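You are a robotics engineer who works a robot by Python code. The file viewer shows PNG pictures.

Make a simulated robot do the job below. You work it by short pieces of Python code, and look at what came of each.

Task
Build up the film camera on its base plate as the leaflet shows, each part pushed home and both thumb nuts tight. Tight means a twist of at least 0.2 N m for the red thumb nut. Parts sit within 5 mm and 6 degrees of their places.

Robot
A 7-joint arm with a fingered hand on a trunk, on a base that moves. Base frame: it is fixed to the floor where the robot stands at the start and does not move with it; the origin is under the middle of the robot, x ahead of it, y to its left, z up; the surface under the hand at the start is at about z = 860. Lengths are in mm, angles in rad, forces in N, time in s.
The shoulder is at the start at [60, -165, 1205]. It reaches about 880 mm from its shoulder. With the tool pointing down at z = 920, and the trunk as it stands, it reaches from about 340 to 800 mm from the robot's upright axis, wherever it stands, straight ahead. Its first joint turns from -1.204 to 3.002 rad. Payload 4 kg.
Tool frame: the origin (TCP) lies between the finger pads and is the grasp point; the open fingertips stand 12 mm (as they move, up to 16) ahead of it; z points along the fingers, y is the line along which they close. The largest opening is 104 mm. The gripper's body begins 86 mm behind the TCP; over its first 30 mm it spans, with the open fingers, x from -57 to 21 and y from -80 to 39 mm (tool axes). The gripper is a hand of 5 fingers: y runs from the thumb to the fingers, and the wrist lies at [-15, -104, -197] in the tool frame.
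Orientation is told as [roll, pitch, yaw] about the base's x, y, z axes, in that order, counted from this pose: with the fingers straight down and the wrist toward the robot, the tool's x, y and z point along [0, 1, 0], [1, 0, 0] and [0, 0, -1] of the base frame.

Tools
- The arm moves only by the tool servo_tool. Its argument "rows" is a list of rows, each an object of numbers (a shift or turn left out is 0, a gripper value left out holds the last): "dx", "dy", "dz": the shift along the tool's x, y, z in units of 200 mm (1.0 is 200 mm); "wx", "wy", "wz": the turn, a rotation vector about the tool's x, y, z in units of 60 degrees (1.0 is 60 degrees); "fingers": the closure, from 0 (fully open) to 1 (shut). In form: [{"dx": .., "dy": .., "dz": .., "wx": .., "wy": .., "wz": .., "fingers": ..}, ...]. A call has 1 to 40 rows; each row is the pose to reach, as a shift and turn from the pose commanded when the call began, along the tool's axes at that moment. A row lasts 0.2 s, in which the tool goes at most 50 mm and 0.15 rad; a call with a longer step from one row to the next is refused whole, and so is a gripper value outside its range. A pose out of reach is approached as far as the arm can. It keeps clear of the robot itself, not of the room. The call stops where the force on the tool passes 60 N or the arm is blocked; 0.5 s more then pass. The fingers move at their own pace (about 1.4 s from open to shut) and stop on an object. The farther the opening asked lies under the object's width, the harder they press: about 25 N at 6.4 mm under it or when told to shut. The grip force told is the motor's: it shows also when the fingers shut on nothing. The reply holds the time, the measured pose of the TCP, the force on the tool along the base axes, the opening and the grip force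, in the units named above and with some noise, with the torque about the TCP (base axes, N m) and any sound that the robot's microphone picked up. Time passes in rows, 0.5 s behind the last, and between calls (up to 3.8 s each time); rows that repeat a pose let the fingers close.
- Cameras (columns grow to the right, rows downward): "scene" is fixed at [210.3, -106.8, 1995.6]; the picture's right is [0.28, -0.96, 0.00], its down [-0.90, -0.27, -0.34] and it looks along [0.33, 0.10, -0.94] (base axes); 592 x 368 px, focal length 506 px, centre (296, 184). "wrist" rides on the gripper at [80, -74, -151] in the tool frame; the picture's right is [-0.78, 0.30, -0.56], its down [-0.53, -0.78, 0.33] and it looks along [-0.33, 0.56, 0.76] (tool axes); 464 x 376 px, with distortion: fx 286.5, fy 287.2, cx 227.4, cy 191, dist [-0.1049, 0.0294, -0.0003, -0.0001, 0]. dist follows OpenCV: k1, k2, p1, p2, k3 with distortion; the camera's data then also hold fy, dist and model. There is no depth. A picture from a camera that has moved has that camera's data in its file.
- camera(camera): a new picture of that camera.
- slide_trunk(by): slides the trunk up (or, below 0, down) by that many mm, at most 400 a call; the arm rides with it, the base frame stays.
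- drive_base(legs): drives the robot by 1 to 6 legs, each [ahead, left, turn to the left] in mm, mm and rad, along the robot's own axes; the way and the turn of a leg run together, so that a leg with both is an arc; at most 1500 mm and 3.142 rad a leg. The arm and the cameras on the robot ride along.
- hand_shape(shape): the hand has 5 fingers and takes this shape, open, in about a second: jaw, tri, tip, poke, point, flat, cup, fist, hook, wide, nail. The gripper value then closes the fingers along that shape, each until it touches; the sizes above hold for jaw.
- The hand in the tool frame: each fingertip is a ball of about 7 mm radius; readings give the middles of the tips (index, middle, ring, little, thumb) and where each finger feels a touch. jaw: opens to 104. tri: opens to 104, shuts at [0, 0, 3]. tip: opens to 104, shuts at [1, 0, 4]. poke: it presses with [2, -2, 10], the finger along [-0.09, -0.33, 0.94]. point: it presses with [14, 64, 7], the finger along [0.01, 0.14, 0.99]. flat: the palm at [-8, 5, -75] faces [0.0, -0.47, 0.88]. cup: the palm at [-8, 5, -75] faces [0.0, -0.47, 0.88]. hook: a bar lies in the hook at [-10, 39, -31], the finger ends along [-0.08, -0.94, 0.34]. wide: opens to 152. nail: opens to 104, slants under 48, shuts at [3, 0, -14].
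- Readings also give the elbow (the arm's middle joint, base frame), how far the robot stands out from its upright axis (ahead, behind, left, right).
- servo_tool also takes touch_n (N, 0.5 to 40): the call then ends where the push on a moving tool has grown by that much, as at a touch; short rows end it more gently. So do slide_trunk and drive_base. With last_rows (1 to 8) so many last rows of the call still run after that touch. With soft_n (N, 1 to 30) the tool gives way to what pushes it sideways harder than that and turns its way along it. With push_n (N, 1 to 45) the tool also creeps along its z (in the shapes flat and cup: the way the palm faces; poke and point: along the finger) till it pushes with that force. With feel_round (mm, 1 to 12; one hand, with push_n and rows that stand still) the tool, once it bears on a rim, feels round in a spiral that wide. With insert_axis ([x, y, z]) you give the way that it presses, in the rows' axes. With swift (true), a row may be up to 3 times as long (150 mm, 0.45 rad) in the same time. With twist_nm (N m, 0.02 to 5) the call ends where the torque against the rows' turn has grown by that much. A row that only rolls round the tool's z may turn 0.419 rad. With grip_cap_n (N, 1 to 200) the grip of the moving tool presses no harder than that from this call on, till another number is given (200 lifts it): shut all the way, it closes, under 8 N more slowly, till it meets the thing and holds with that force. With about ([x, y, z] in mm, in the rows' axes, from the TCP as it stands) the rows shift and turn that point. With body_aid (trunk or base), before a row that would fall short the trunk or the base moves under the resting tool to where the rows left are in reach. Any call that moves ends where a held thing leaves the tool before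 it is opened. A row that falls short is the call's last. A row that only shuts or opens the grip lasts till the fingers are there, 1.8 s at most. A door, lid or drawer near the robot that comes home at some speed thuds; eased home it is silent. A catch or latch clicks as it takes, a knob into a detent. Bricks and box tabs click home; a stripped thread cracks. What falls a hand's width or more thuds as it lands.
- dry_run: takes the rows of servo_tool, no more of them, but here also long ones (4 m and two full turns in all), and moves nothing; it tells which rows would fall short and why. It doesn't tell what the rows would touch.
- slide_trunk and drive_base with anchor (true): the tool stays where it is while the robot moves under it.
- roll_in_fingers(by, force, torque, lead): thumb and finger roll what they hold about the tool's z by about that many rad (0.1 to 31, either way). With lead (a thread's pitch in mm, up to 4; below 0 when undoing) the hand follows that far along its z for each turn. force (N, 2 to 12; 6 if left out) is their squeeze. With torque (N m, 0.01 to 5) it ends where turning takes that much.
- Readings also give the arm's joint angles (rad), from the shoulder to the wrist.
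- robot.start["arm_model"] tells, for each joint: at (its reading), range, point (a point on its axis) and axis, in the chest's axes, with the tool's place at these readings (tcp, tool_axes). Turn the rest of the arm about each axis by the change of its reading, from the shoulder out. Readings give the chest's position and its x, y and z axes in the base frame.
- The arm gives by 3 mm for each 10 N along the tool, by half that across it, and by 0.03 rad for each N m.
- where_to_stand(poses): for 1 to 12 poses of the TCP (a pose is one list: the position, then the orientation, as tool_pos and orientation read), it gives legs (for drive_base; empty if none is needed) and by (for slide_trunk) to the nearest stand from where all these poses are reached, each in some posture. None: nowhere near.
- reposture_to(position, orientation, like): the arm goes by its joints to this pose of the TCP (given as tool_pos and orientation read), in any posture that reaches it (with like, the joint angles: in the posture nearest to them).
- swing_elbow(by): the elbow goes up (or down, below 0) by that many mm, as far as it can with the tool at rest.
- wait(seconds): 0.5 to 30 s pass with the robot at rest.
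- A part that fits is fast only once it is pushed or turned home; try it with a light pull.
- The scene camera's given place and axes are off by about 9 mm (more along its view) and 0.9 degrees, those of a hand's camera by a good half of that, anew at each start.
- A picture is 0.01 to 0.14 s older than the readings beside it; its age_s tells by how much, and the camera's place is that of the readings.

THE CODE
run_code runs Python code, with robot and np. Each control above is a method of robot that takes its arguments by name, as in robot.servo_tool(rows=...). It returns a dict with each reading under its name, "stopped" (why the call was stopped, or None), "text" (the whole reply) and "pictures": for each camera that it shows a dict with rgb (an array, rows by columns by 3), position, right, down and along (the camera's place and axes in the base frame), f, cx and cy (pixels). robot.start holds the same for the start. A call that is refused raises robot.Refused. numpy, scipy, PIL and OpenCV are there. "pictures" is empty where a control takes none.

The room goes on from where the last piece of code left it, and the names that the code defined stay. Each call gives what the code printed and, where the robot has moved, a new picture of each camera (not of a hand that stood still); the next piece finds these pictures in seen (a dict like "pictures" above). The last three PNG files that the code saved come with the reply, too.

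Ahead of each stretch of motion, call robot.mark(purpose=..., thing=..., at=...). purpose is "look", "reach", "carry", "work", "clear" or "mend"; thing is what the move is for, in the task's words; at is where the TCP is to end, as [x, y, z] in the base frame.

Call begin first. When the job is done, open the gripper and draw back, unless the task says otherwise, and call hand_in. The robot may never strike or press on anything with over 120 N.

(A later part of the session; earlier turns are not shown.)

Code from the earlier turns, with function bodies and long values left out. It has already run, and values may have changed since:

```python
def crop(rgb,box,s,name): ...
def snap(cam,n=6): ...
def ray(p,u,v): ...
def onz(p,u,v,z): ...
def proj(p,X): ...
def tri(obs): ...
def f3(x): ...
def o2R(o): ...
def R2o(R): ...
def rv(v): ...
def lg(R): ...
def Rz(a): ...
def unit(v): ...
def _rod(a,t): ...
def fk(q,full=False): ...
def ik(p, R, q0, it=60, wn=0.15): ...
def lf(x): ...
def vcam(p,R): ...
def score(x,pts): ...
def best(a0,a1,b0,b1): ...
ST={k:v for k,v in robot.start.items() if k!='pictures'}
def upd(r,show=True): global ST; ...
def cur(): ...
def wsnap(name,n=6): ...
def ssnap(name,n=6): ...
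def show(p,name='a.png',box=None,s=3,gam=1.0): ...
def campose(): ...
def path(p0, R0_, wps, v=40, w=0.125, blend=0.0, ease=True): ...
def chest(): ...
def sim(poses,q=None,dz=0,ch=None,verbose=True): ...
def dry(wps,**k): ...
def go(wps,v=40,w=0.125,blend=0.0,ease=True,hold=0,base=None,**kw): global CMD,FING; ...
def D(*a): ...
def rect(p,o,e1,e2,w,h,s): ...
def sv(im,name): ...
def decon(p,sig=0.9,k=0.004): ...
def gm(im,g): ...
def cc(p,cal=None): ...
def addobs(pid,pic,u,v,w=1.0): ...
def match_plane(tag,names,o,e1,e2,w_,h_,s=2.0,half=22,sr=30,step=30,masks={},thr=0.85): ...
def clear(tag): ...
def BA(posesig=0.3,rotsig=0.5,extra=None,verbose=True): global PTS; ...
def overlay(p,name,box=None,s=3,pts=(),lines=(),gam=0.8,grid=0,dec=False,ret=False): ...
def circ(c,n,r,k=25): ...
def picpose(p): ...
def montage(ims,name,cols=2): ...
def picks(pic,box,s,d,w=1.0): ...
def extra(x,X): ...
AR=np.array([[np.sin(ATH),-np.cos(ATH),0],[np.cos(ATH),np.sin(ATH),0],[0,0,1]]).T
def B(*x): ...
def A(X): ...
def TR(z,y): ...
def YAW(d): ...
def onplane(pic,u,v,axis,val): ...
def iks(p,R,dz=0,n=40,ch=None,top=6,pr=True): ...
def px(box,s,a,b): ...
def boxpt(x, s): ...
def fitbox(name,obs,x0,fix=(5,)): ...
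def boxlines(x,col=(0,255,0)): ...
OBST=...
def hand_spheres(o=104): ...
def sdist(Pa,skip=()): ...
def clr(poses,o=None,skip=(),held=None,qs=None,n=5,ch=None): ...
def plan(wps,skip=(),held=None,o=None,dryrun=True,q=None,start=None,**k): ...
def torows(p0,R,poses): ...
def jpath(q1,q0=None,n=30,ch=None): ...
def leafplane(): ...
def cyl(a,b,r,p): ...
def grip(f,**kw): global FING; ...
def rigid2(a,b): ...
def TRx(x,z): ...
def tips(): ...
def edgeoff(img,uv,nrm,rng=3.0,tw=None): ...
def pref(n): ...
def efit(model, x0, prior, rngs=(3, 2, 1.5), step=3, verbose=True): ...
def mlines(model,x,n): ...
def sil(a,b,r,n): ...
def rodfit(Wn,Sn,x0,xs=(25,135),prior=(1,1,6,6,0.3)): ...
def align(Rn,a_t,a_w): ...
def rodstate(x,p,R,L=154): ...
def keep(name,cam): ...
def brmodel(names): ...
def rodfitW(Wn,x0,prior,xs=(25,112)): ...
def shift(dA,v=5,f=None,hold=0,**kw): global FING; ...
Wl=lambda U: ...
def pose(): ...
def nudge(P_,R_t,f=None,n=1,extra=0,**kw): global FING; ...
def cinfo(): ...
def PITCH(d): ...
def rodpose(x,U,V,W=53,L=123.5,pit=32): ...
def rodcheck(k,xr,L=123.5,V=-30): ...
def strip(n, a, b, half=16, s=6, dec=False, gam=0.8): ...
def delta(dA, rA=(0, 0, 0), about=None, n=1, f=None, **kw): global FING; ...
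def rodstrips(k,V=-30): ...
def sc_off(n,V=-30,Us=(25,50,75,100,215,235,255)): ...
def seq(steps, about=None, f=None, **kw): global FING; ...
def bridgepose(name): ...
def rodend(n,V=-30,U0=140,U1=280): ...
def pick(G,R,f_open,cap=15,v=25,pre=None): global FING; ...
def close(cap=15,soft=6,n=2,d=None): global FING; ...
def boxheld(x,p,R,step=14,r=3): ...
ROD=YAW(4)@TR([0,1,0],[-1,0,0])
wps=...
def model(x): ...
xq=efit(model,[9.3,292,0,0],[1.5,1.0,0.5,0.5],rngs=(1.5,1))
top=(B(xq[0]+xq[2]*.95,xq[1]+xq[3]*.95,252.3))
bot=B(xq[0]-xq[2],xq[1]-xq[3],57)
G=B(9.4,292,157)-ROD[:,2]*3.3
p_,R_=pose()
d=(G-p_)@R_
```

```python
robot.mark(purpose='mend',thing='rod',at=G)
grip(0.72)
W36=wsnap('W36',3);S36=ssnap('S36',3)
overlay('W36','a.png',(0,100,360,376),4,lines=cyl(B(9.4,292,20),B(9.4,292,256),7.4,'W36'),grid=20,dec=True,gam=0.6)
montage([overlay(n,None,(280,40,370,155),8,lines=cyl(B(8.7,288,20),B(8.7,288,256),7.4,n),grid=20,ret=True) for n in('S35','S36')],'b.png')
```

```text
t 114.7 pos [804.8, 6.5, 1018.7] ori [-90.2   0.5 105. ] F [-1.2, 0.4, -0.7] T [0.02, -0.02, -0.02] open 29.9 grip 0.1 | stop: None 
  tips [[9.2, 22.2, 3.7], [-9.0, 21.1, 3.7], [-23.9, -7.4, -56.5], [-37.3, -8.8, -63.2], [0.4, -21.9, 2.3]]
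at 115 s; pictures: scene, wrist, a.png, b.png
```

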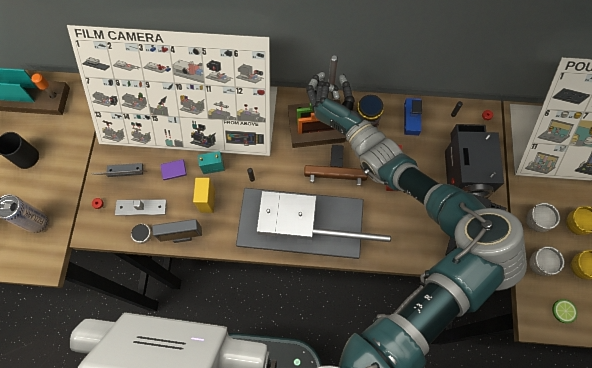

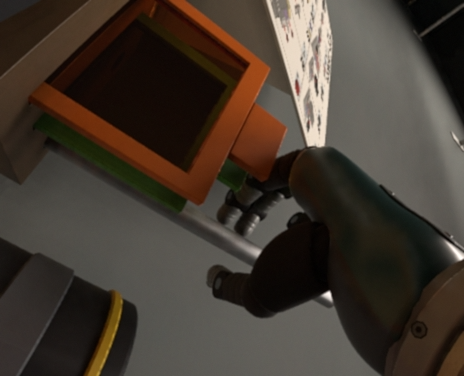

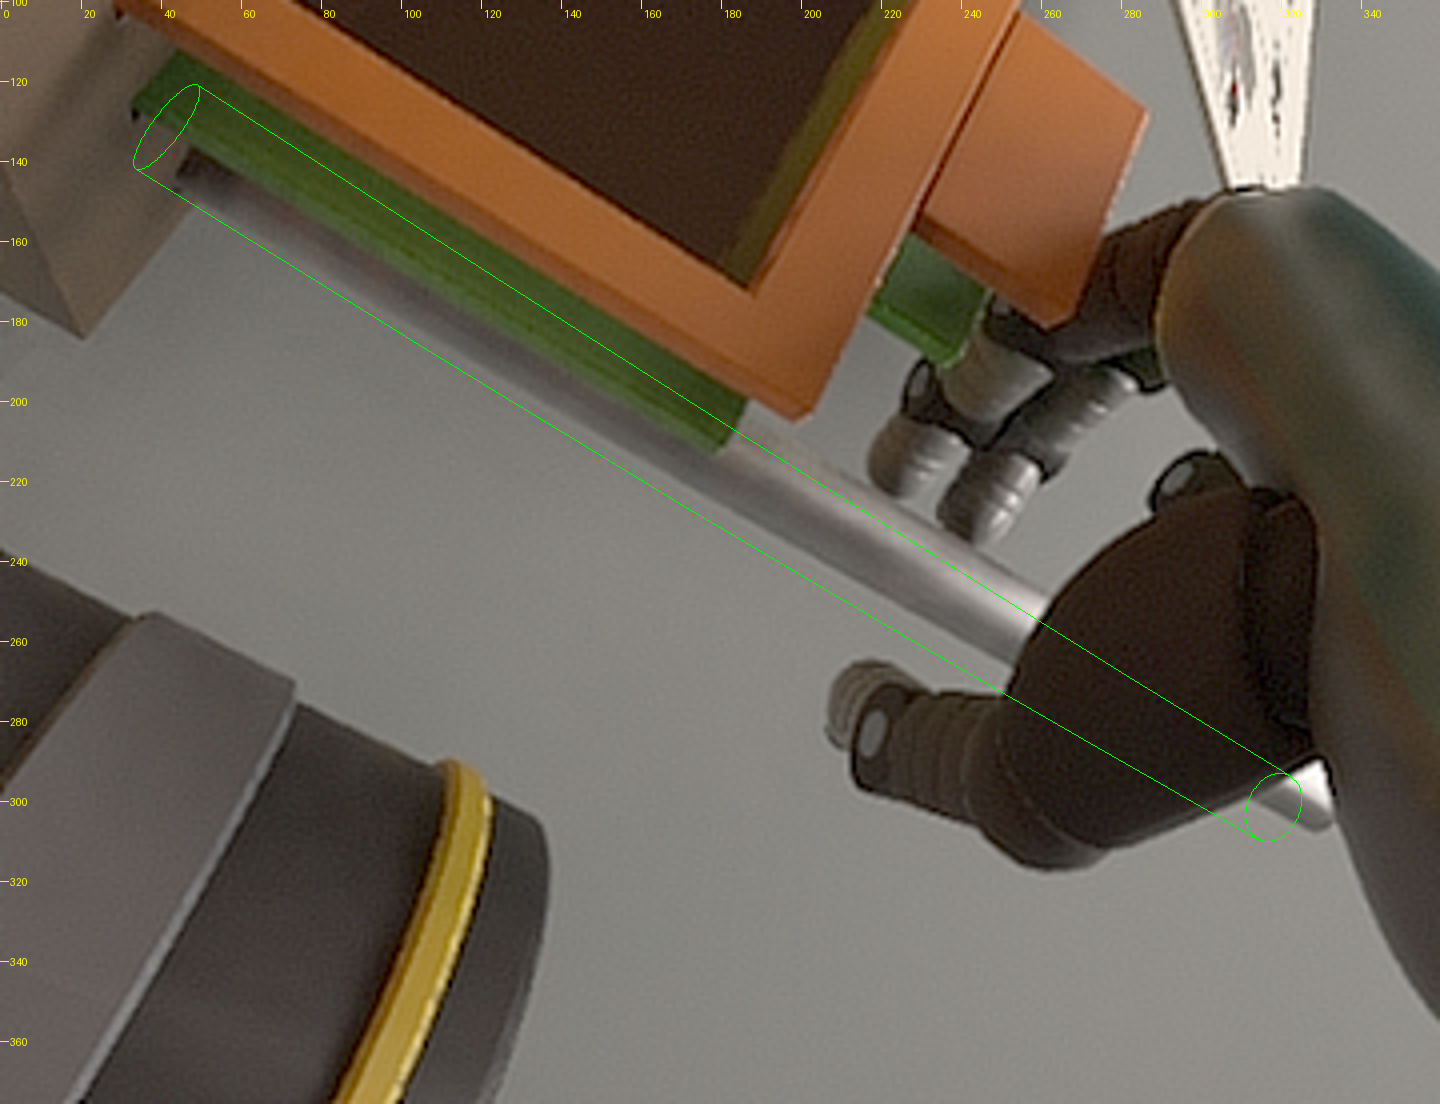

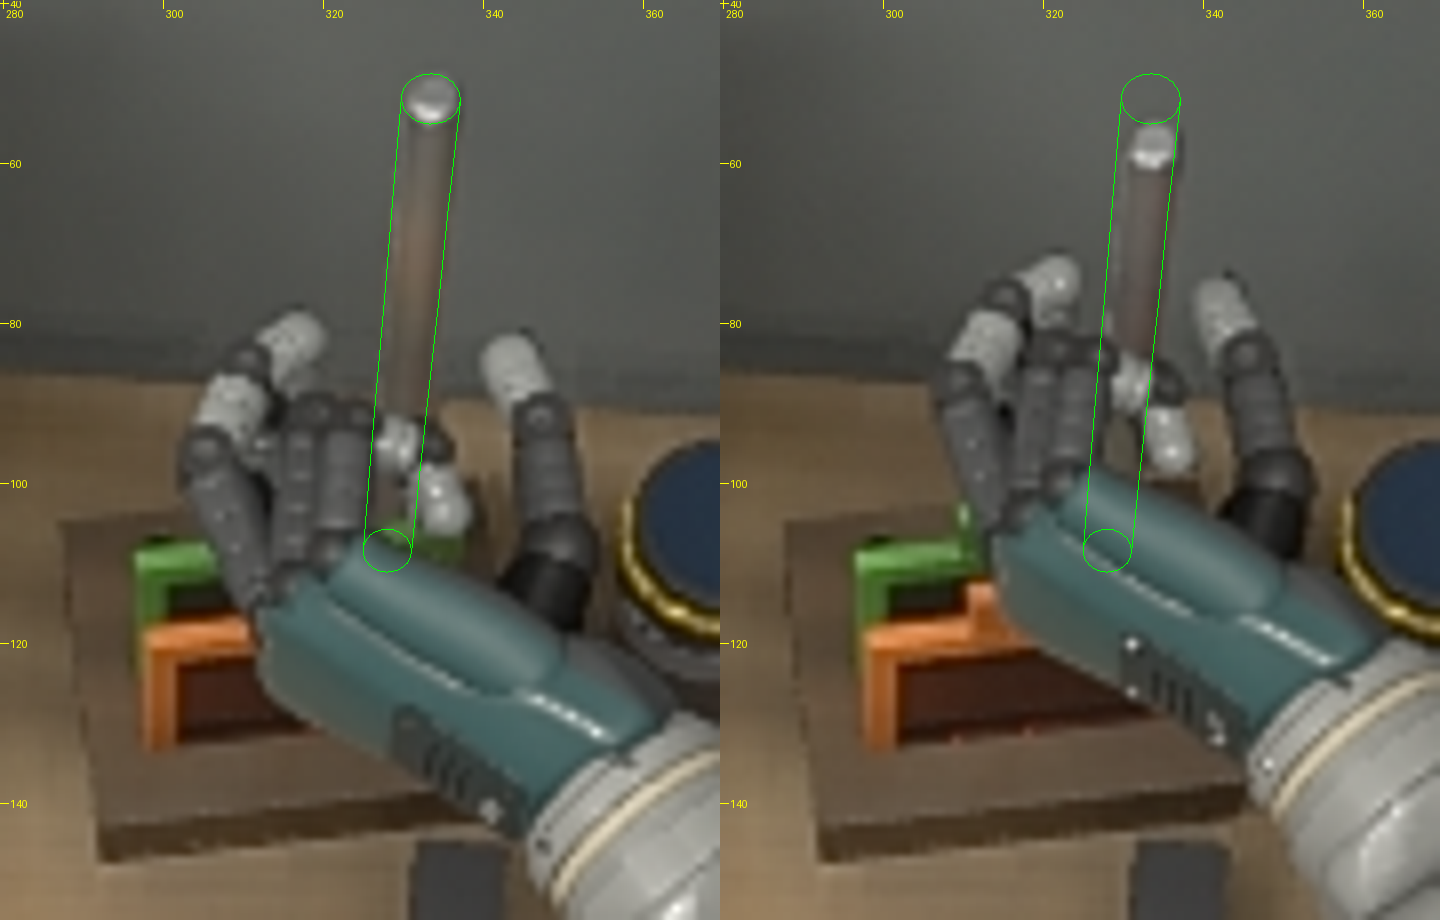

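```python
t0=onplane('S35',*px((280,40),8,431,99),2,256);t1=onplane('S36',*px((280,40),8,433,147),2,256);print(t0,t1)
tp=t1+[1.2,1.4,0];bs=np.array([10,289.5,16])
def model(x):
    f=lambda W:B(bs+(tp-bs)*(W-16)/240+np.array([x[0]+x[1]*(W-157)/100,0,0]))
    return sil(f(118),f(165),7.4,'W36')+sil(f(45),f(110),7.4,'W36')[:1]
xq=efit(model,[0,0],[2,1],rngs=(2,1.5,1))
ctr=bs+(tp-bs)*(157-16)/240;print(ctr)
overlay('W36','a.png',(0,100,360,376),4,lines=mlines(model,xq,'W36')+cyl(B(tp+[xq[0]+xq[1],0,-20]),B(tp+[xq[0]+xq[1],0,0]),7.4,'W36'),grid=20,dec=True,gam=0.6)
```

```text
[  8.7 288.  256. ] [ 10.3 274.  256. ]
fit [-0.25, 0.14] sd [0.05, 0.08] n 79 med px 0.10
[ 10.9 281.2 157. ]
at 115 s; pictures: a.png
```

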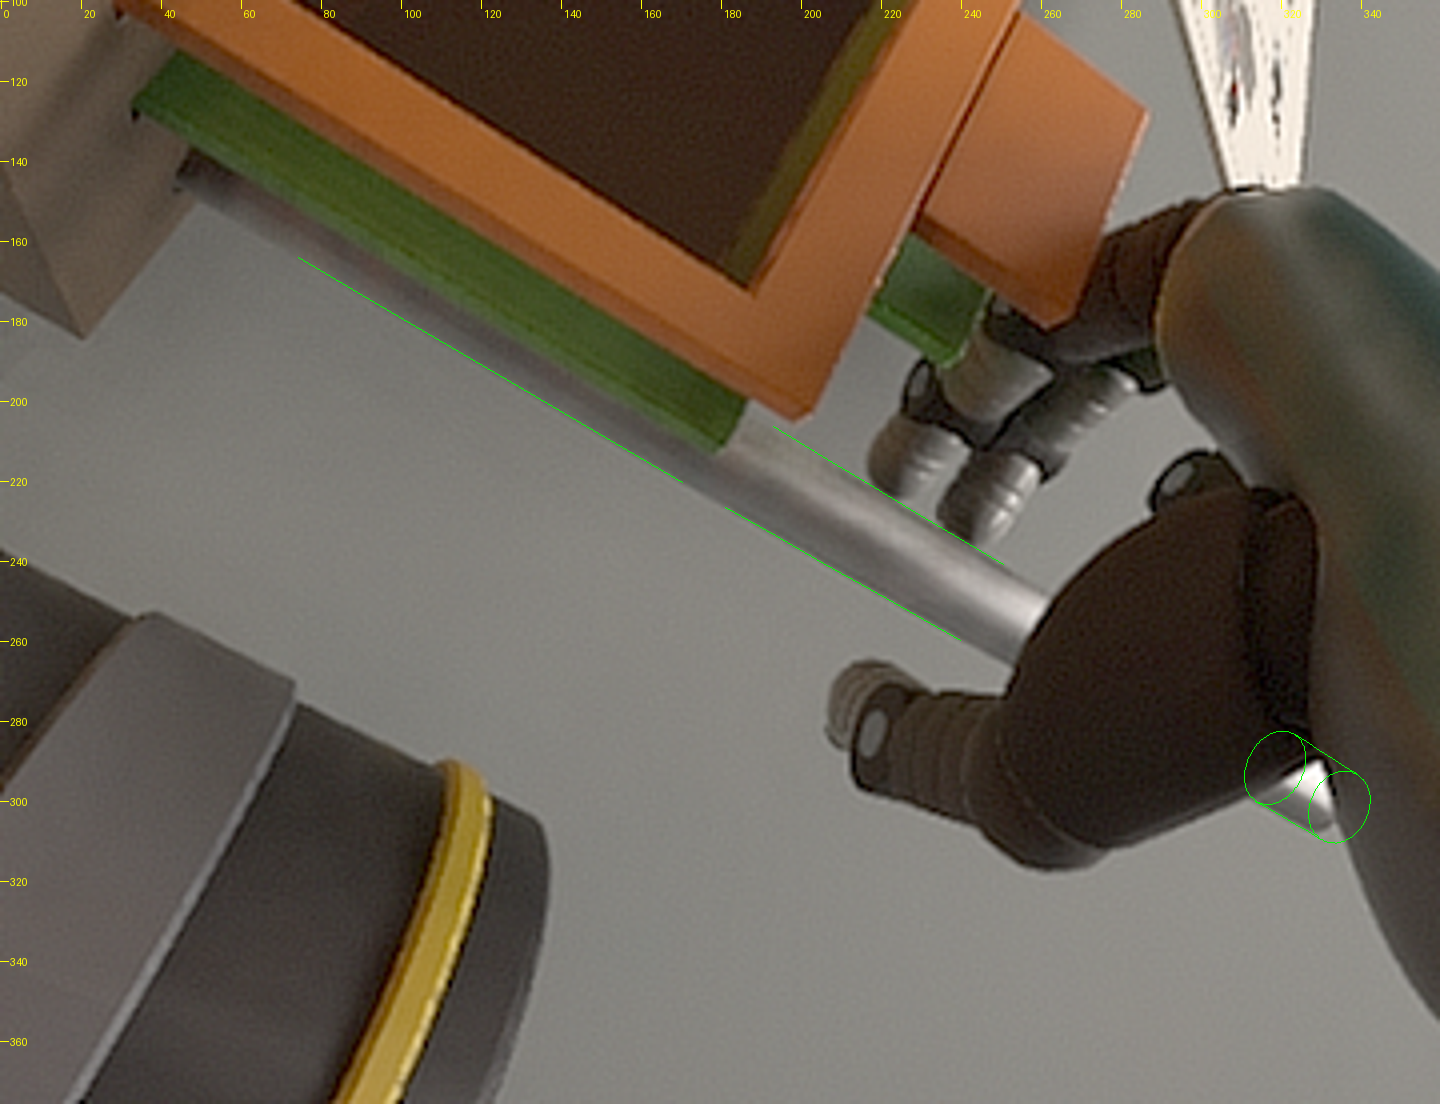

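```python
G=B(10.7,281.2,157)-ROD[:,2]*3.0
nudge(G,ROD,n=2);p_,R_=pose();d=(G-p_)@R_;print('off',d,(G-campose()[0])@R_)
```

```text
t 115.6 pos [793.5, 4.9, 1021.0] ori [-90.2  -0.3 105. ] F [0.6, -0.5, 0.4] T [0.01, -0.04, -0.03] open 29.9 grip 0.0 | stop: None 
off [ 1.7 -0.6  0.2] [ 2.1 -0.2 -0. ]
at 116 s; pictures: scene, wrist
```

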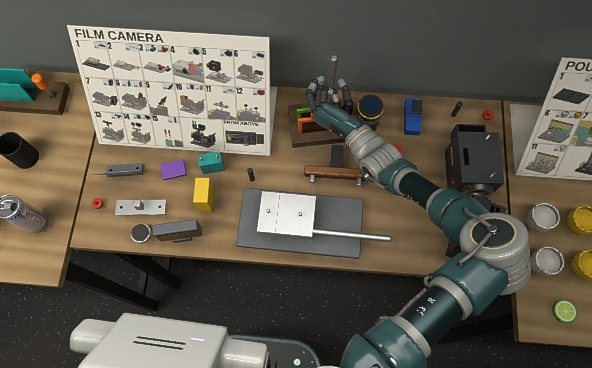

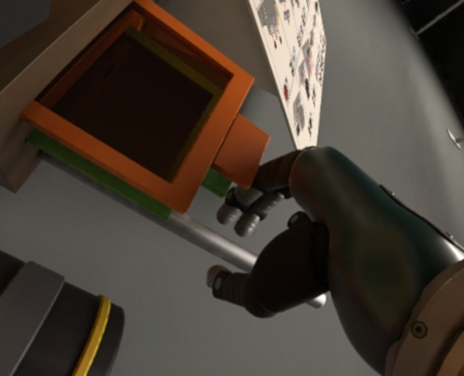

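```python
close()
```

```text
t 117.1 pos [793.5, 5.0, 1021.2] ori [-90.2  -0.3 105.1] F [0.2, -0.4, -0.5] T [0.01, -0.03, -0.01] open 9.8 grip 6.2 | stop: None 
  tips [[8.7, 11.1, 4.1], [-7.6, 11.4, 3.7], [0.1, -15.4, 3.4]] touch [[8.6, 5.8, 4.6], [-7.8, 4.7, 2.6], None, None, [-0.3, -9.7, 3.3]] dz [0.5, -1.1, None, None, -0.1]
at 117 s; pictures: scene, wrist
```

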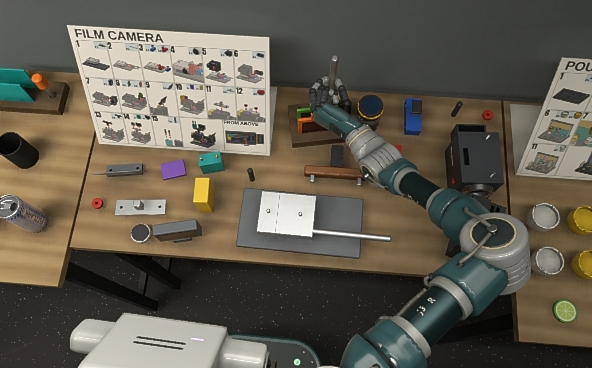

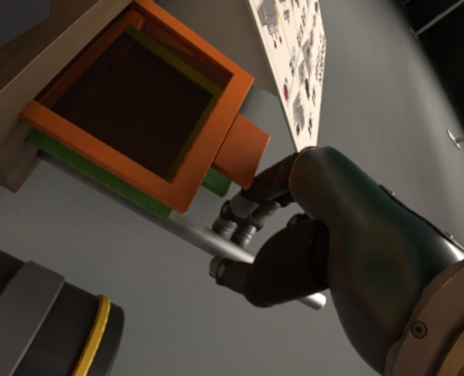

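```python
def hand_spheres(o=104):
    S=[];fx=(6,-11,-28) if ST['shape'] in('jaw','wide') else (9,-9) if ST['shape']=='tri' else (2,)
    for x in fx: S+=[(x,o/2+7,3,8),(x,o*0.42+19,-13,9),(x,o*0.33+27,-33,10),(x,o*0.17+27,-58,11),(x+4,26,-80,13)]
    if len(fx)==3: S+=[(-43,o/2+7,-16,8),(-46,o*0.3+25,-45,10),(-44,24,-80,14)]
    else: S+=[(-25,-6,-58,9),(-25,10,-42,9),(-27,28,-45,10),(-37,-7,-64,8),(-40,10,-52,9),(-44,24,-56,10),(-44,24,-80,14)]
    S+=[(0,-o/2-7,2,8),(0,-o*0.4-20,-15,9),(0,-o*0.3-26,-35,10),(0,-o*0.2-31,-55,12),(0,-44,-88,22),(-17,0,-100,40),(-17,-40,-125,42),(-15,-71,-153,50),(-15,-104,-197,58),(85,-82,-163,28),(50,-85,-165,14)]
    return np.array(S,float)
p_,R_=campose();ax=AR@unit(tp-bs)
RODH=np.array([[x,-2,3.3+x*0.05,8] for x in np.linspace(-97,153,14)])
xr=np.array([-2,3.3,-2,11]);T1=rodpose(xr,14,30,L=152,pit=25);T0=rodpose(xr,24,34,85,L=152,pit=25)
wps=[(p_+ax*32,R_,1.0,14),(p_+ax*150,R_,1.0,35),(B(75,190,295),rv(0.35*lg(T1[1]@R_.T))@R_,1.0),(B(165,70,160),rv(0.85*lg(T1[1]@R_.T))@R_,1.0),T0,T1+(1.0,18)]
ps,qs=plan(wps,held=RODH,o=12,skip=('rodR','rack','table'),w=0.13);print(np.round(np.array(qs)[::3,[2,3,4,5,6]],2).T.tolist())
```

```text
rows 24 err 0.0 q [1.21, 1.52, -1.99, 2.2, -0.46, -0.7, 1.98] margin [1.24, 0.96, 0.46, 0.23, 1.22, 1.31, 1.02] elbowA [ 377.3 -329.6  377.6]
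clear: [('bridge', 5, 'row23', 's41'), ('rodN', 9, 'row23', 's19'), ('orangetab', 12, 'row0', 's3'), ('greentab', 13, 'row0', 's2'), ('green', 17, 'row4', 's41')]
every row is in reach

[[-2.1, -2.01, -1.89, -1.96, -1.97, -1.94, -1.93, -2.0], [1.51, 1.63, 1.78, 2.0, 2.16, 2.26, 2.29, 2.23], [-1.64, -1.62, -1.39, -0.73, -0.42, -0.31, -0.23, -0.37], [-0.62, -0.47, -0.27, -0.41, -0.54, -0.64, -0.63, -0.65], [1.6, 1.58, 1.44, 1.11, 1.11, 1.29, 1.52, 1.89]]
at 117 s; pictures: scene, wrist
```

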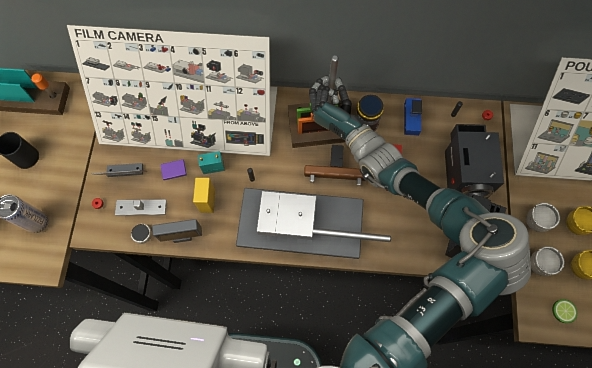

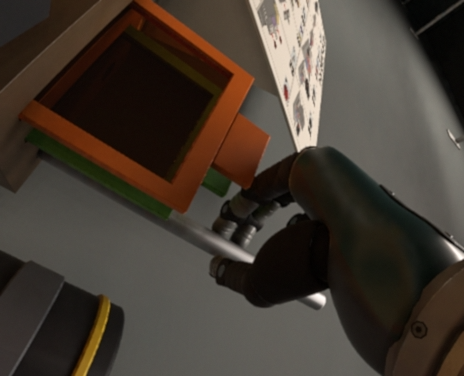

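```python
robot.mark(purpose='carry',thing='rod',at=rodpose(xr,-80,30,L=152,pit=25)[0])
r=go(wps,v=38,w=0.13,grip_cap_n=16);cinfo();OBST.pop('rodR');print(ST['joint angles'])
```

```text
t 122.9 pos [581.5, -197.3, 918.9] ori [  2.6 -24.9  11.3] F [-0.7, -0.8, -0.9] T [-0.04, 0.02, -0.02] open 6.8 grip 15.8 | stop: None 
  at [ 580.8 -198.1  918.5] [  2.6 -24.9  11.3] err [-0.3 -1.7 -1.1] [-0.3  0.1 -0. ]
  tips [[8.3, 9.2, 4.3], [-10.8, 9.7, 3.6], [-0.5, -14.2, 3.4]] touch [[9.3, 5.3, 5.3], [-10.1, 5.4, 4.1], None, None, [-0.6, -9.8, 3.9]] dz [1.0, 0.5, None, None, 0.5]
[1.517, 1.497, -2.309, 2.204, -0.468, -0.723, 1.997]
at 123 s; pictures: scene, wrist
```

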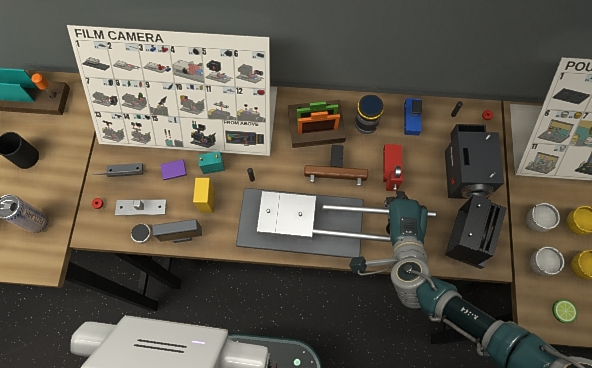

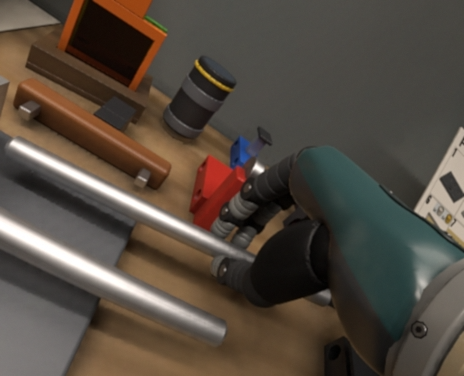

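```python
rodstrips(37,V=30);print(sc_off('S37',30,Us=(40,65,90,115,240,260)))
```

```text
W37 [ 0.  64.4 76.5]
S37 [-0.  95.3 30.3]
[(15, -3.66), (40, -2.79), (65, -2.08), (90, -1.69), (205, 0.26), (225, 0.01), (245, 2.34)]
[-3.4 -1.1]
at 123 s; pictures: a.png, b.png
```

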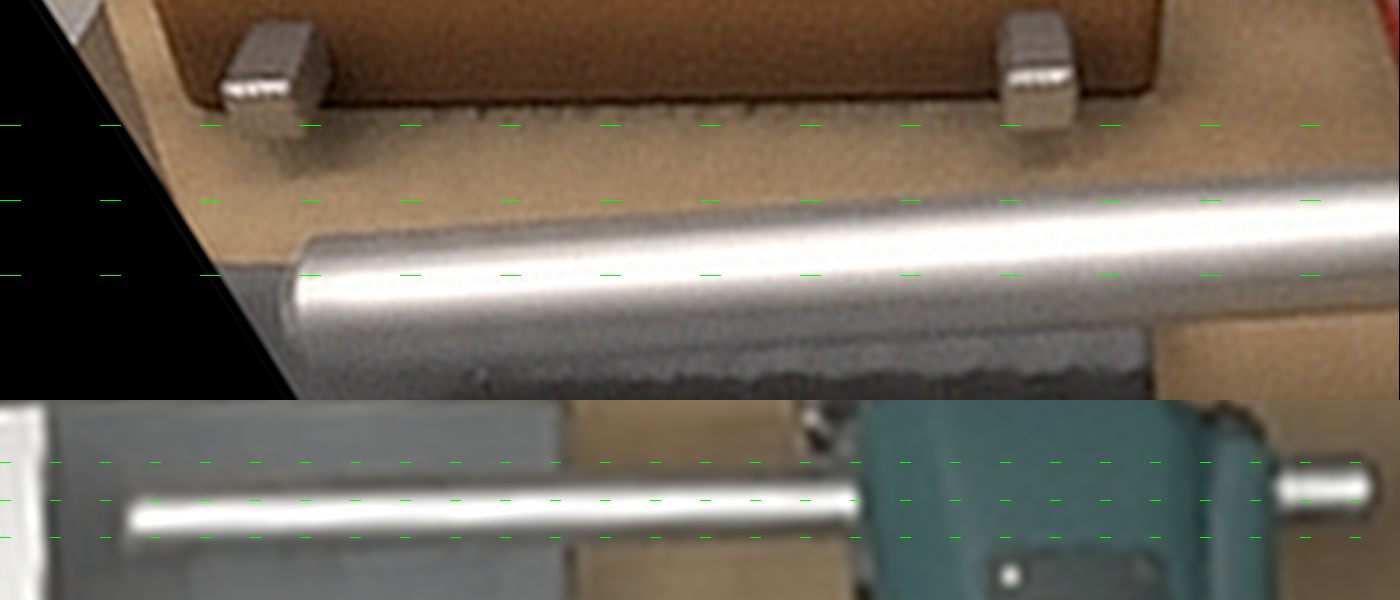

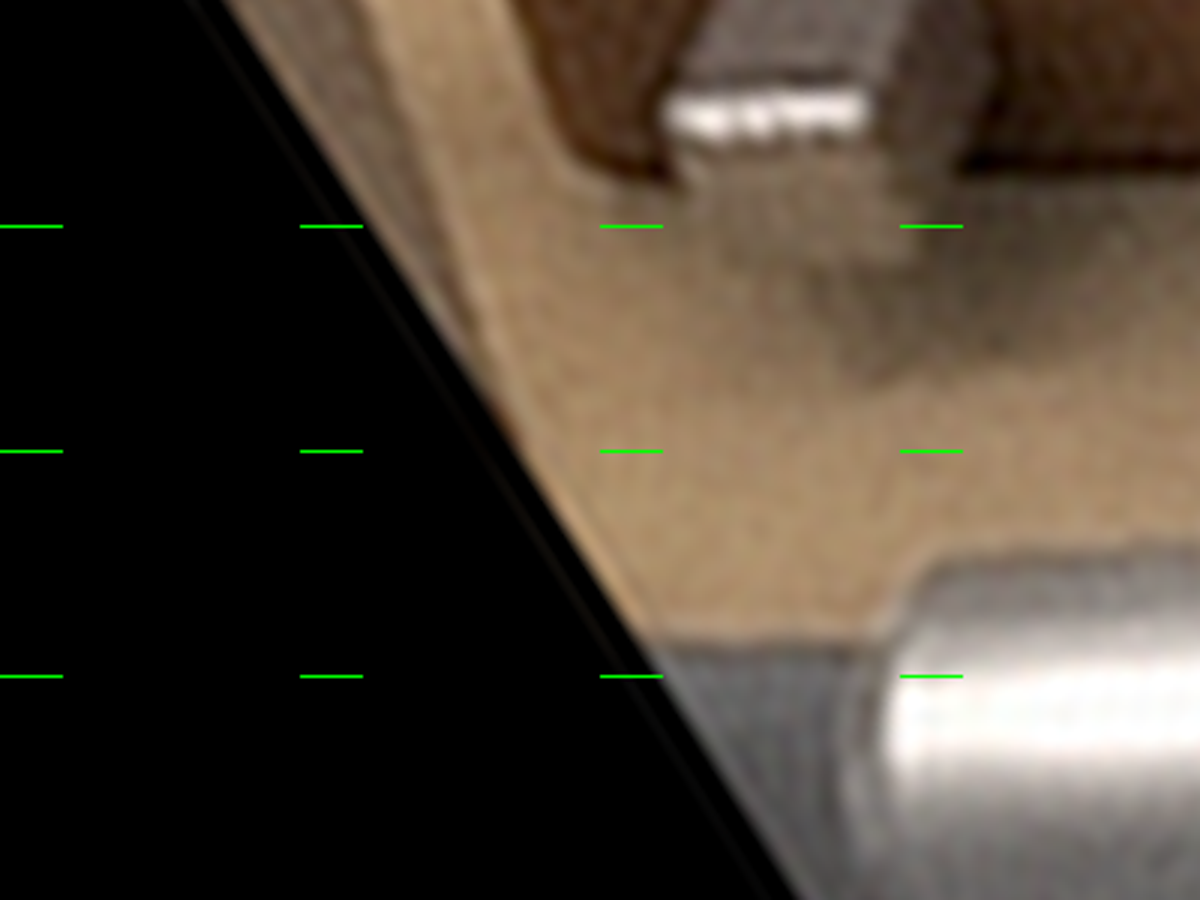

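```python
delta([-10.5,-1.6,3.4],[0,5.2,0.2],n=2);cinfo()
```

```text
t 123.7 pos [579.2, -188.4, 921.6] ori [  8.1 -24.6   9.5] F [-0.2, -0.6, -0.7] T [-0.05, -0.02, 0.01] open 6.5 grip 15.6 | stop: None 
  moved [-10.5  -0.1   3.5] [-0.2  5.1  0.5] nowA [157.5  29.7  59.2] FA [ 0.5 -0.3 -0.7] TA [0.01, -0.05, 0.01]
  tips [[8.3, 9.2, 4.3], [-10.8, 9.7, 3.6], [-0.5, -14.2, 3.4]] touch [[9.2, 5.6, 5.3], [-9.4, 5.9, 3.7], None, None, [-1.1, -10.4, 4.4]] dz [1.0, 0.1, None, None, 1.0]
at 124 s; pictures: scene, wrist
```

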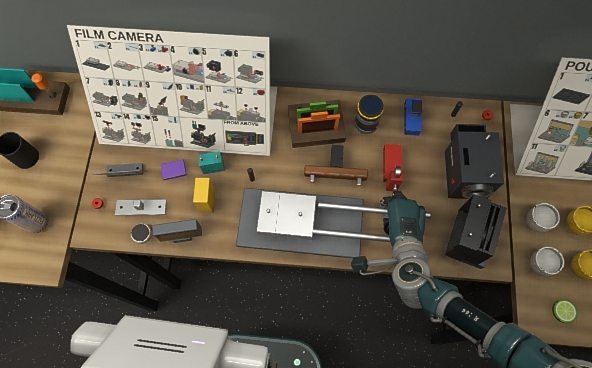

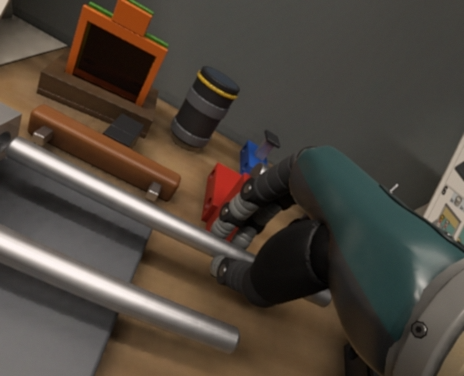

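```python
rodstrips(38,V=30);print(sc_off('S38',30,Us=(30,50,70,90,115,250)))
```

```text
W38 [ 0.  67.4 73.9]
S38 [-0.  95.3 30.3]
[(15, 0.34), (40, 0.41), (65, 0.4), (90, 0.42), (205, 0.4), (225, -0.2), (245, 0.11)]
[0.4 0.2]
at 124 s; pictures: a.png, b.png
```

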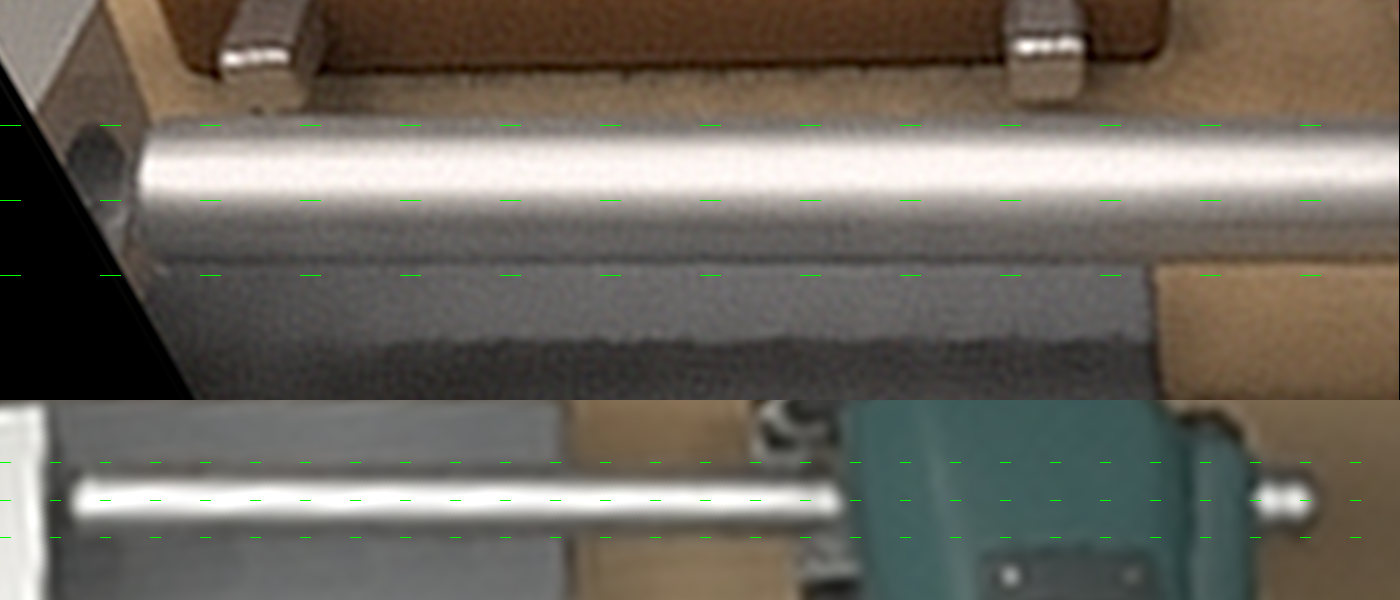

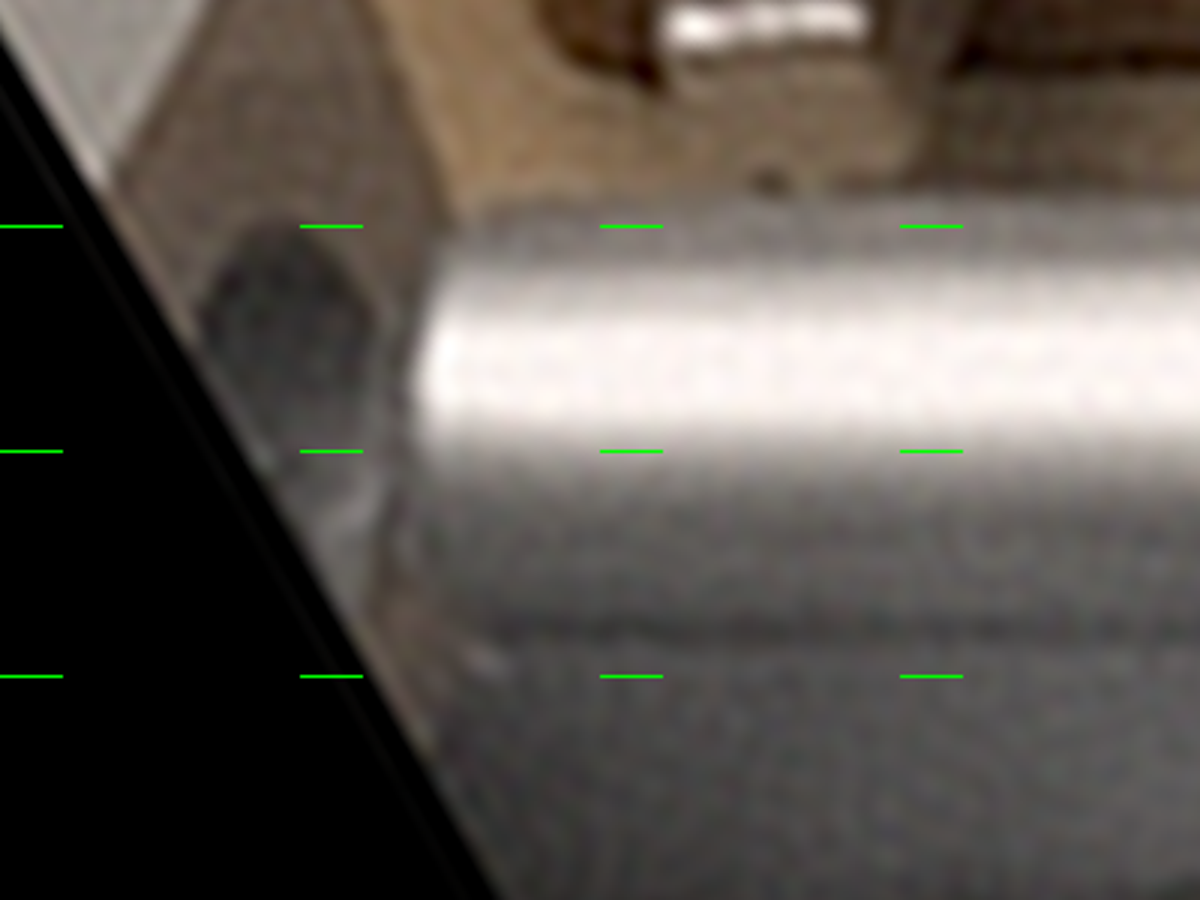

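```python
robot.mark(purpose='work',thing='rod',at=rodpose(xr,-80,30,L=152,pit=25)[0])
seq([([-2.5,-0.7,0],[0,0,0]),([-5.5,-0.7,0],[0,0,0]),([-8.5,-0.7,0],[0,0,0])]);cinfo()
ssnap('St',1);e_=rodend('St',30,200,290);print(e_,rodend('S38',30,200,290))
if e_<244.3 and abs((np.array(ST['force'])@AR)[0])<2:
    r=shift([-88,0,0],v=4.5,touch_n=8);cinfo();ssnap('St',2);print(rodend('St',30,140,230),rodend('St',-30,140,230))
```

```text
t 124.8 pos [576.2, -178.3, 922.1] ori [  8.1 -24.6   9.5] F [-0.2, 0.0, -1.2] T [-0.03, 0.01, -0.02] open 6.5 grip 16.0 | stop: None 
  moved [-9.5 -1.7 -0.3] [-0. -0.  0.] nowA [148.   28.   58.9] FA [-0.  -0.2 -1.2] TA [-0.02, -0.03, -0.02]
  tips [[8.3, 9.2, 4.3], [-10.8, 9.7, 3.6], [-0.9, -15.3, 2.9]] touch [[8.3, 5.5, 6.0], [-9.7, 5.6, 3.4], None, None, [-0.7, -10.8, 4.4]] dz [1.7, -0.2, None, None, 1.5]
242.2 251.4
t 129.7 pos [560.3, -102.9, 922.1] ori [  7.8 -24.5   9.2] F [0.0, -2.6, -0.4] T [0.01, 0.03, 0.0] open 6.4 grip 16.0 | stop: stopped in row 20: the force on the tool changed by as much as was asked; the commanded pose now lies on the row's line, as far along as the tool got {'stopped in row 20': "the force on the tool changed by as much as was asked; the commanded pose now lies on the row's line, as far along as the tool got"}
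  moved [-77.9  -0.    0.3] nowA [70.2 28.  59.2] FA [ 2.6 -0.5 -0.4] TA [-0.03, 0.02, 0.0]
  tips [[9.2, 8.3, 3.0], [-10.8, 9.7, 3.6], [-2.5, -14.7, 2.6]] touch [[7.9, 3.6, 5.4], [-9.8, 5.4, 4.9], None, None, [-1.4, -9.9, 4.6]] dz [2.4, 1.3, None, None, 2.0]
166.0 165.8
at 130 s; pictures: scene, wrist
```

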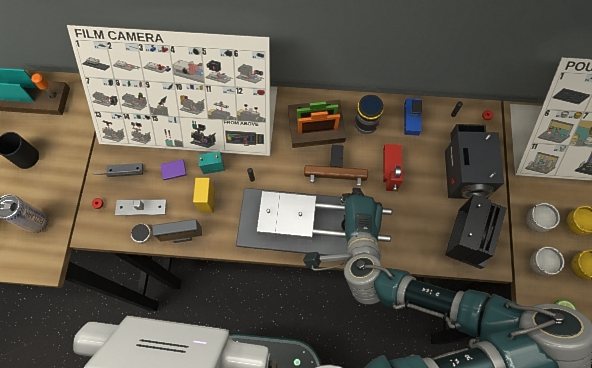

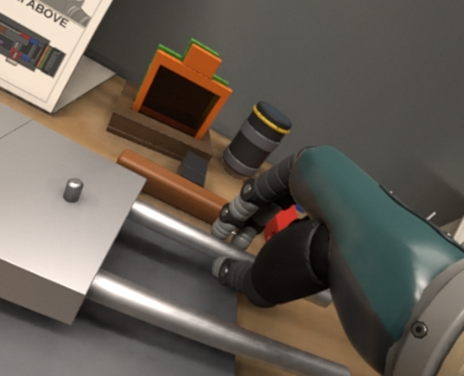

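```python
W39=keep('W39','wrist')
robot.mark(purpose='clear',thing='rod',at=B(80,25,110))
grip(0.72)
OBST['rodF']=np.array([45,30,0,250,15,45.5,60.5]);OBST['rodN']=np.array([45,-30,0,250,15,45.5,60.5])
overlay('W22','a.png',(250,35,360,160),10,grid=10,dec=True,gam=0.7)
overlay('W38','b.png',(170,110,300,250),9,grid=10,dec=True,gam=0.7)
overlay('W33','c.png',(0,175,170,325),8,grid=10,dec=True,gam=0.6)
```

```text
t 131.3 pos [560.1, -102.8, 923.3] ori [  8.4 -24.8   9.3] F [0.7, 0.3, -0.2] T [-0.01, 0.01, -0.01] open 28.5 grip 0.0 | stop: None 
  tips [[9.4, 22.2, 4.0], [-8.8, 20.6, 4.2], [-25.3, -6.6, -55.3], [-35.8, -8.0, -62.5], [0.4, -22.6, 2.8]]
at 131 s; pictures: scene, wrist, a.png, b.png, c.png
```

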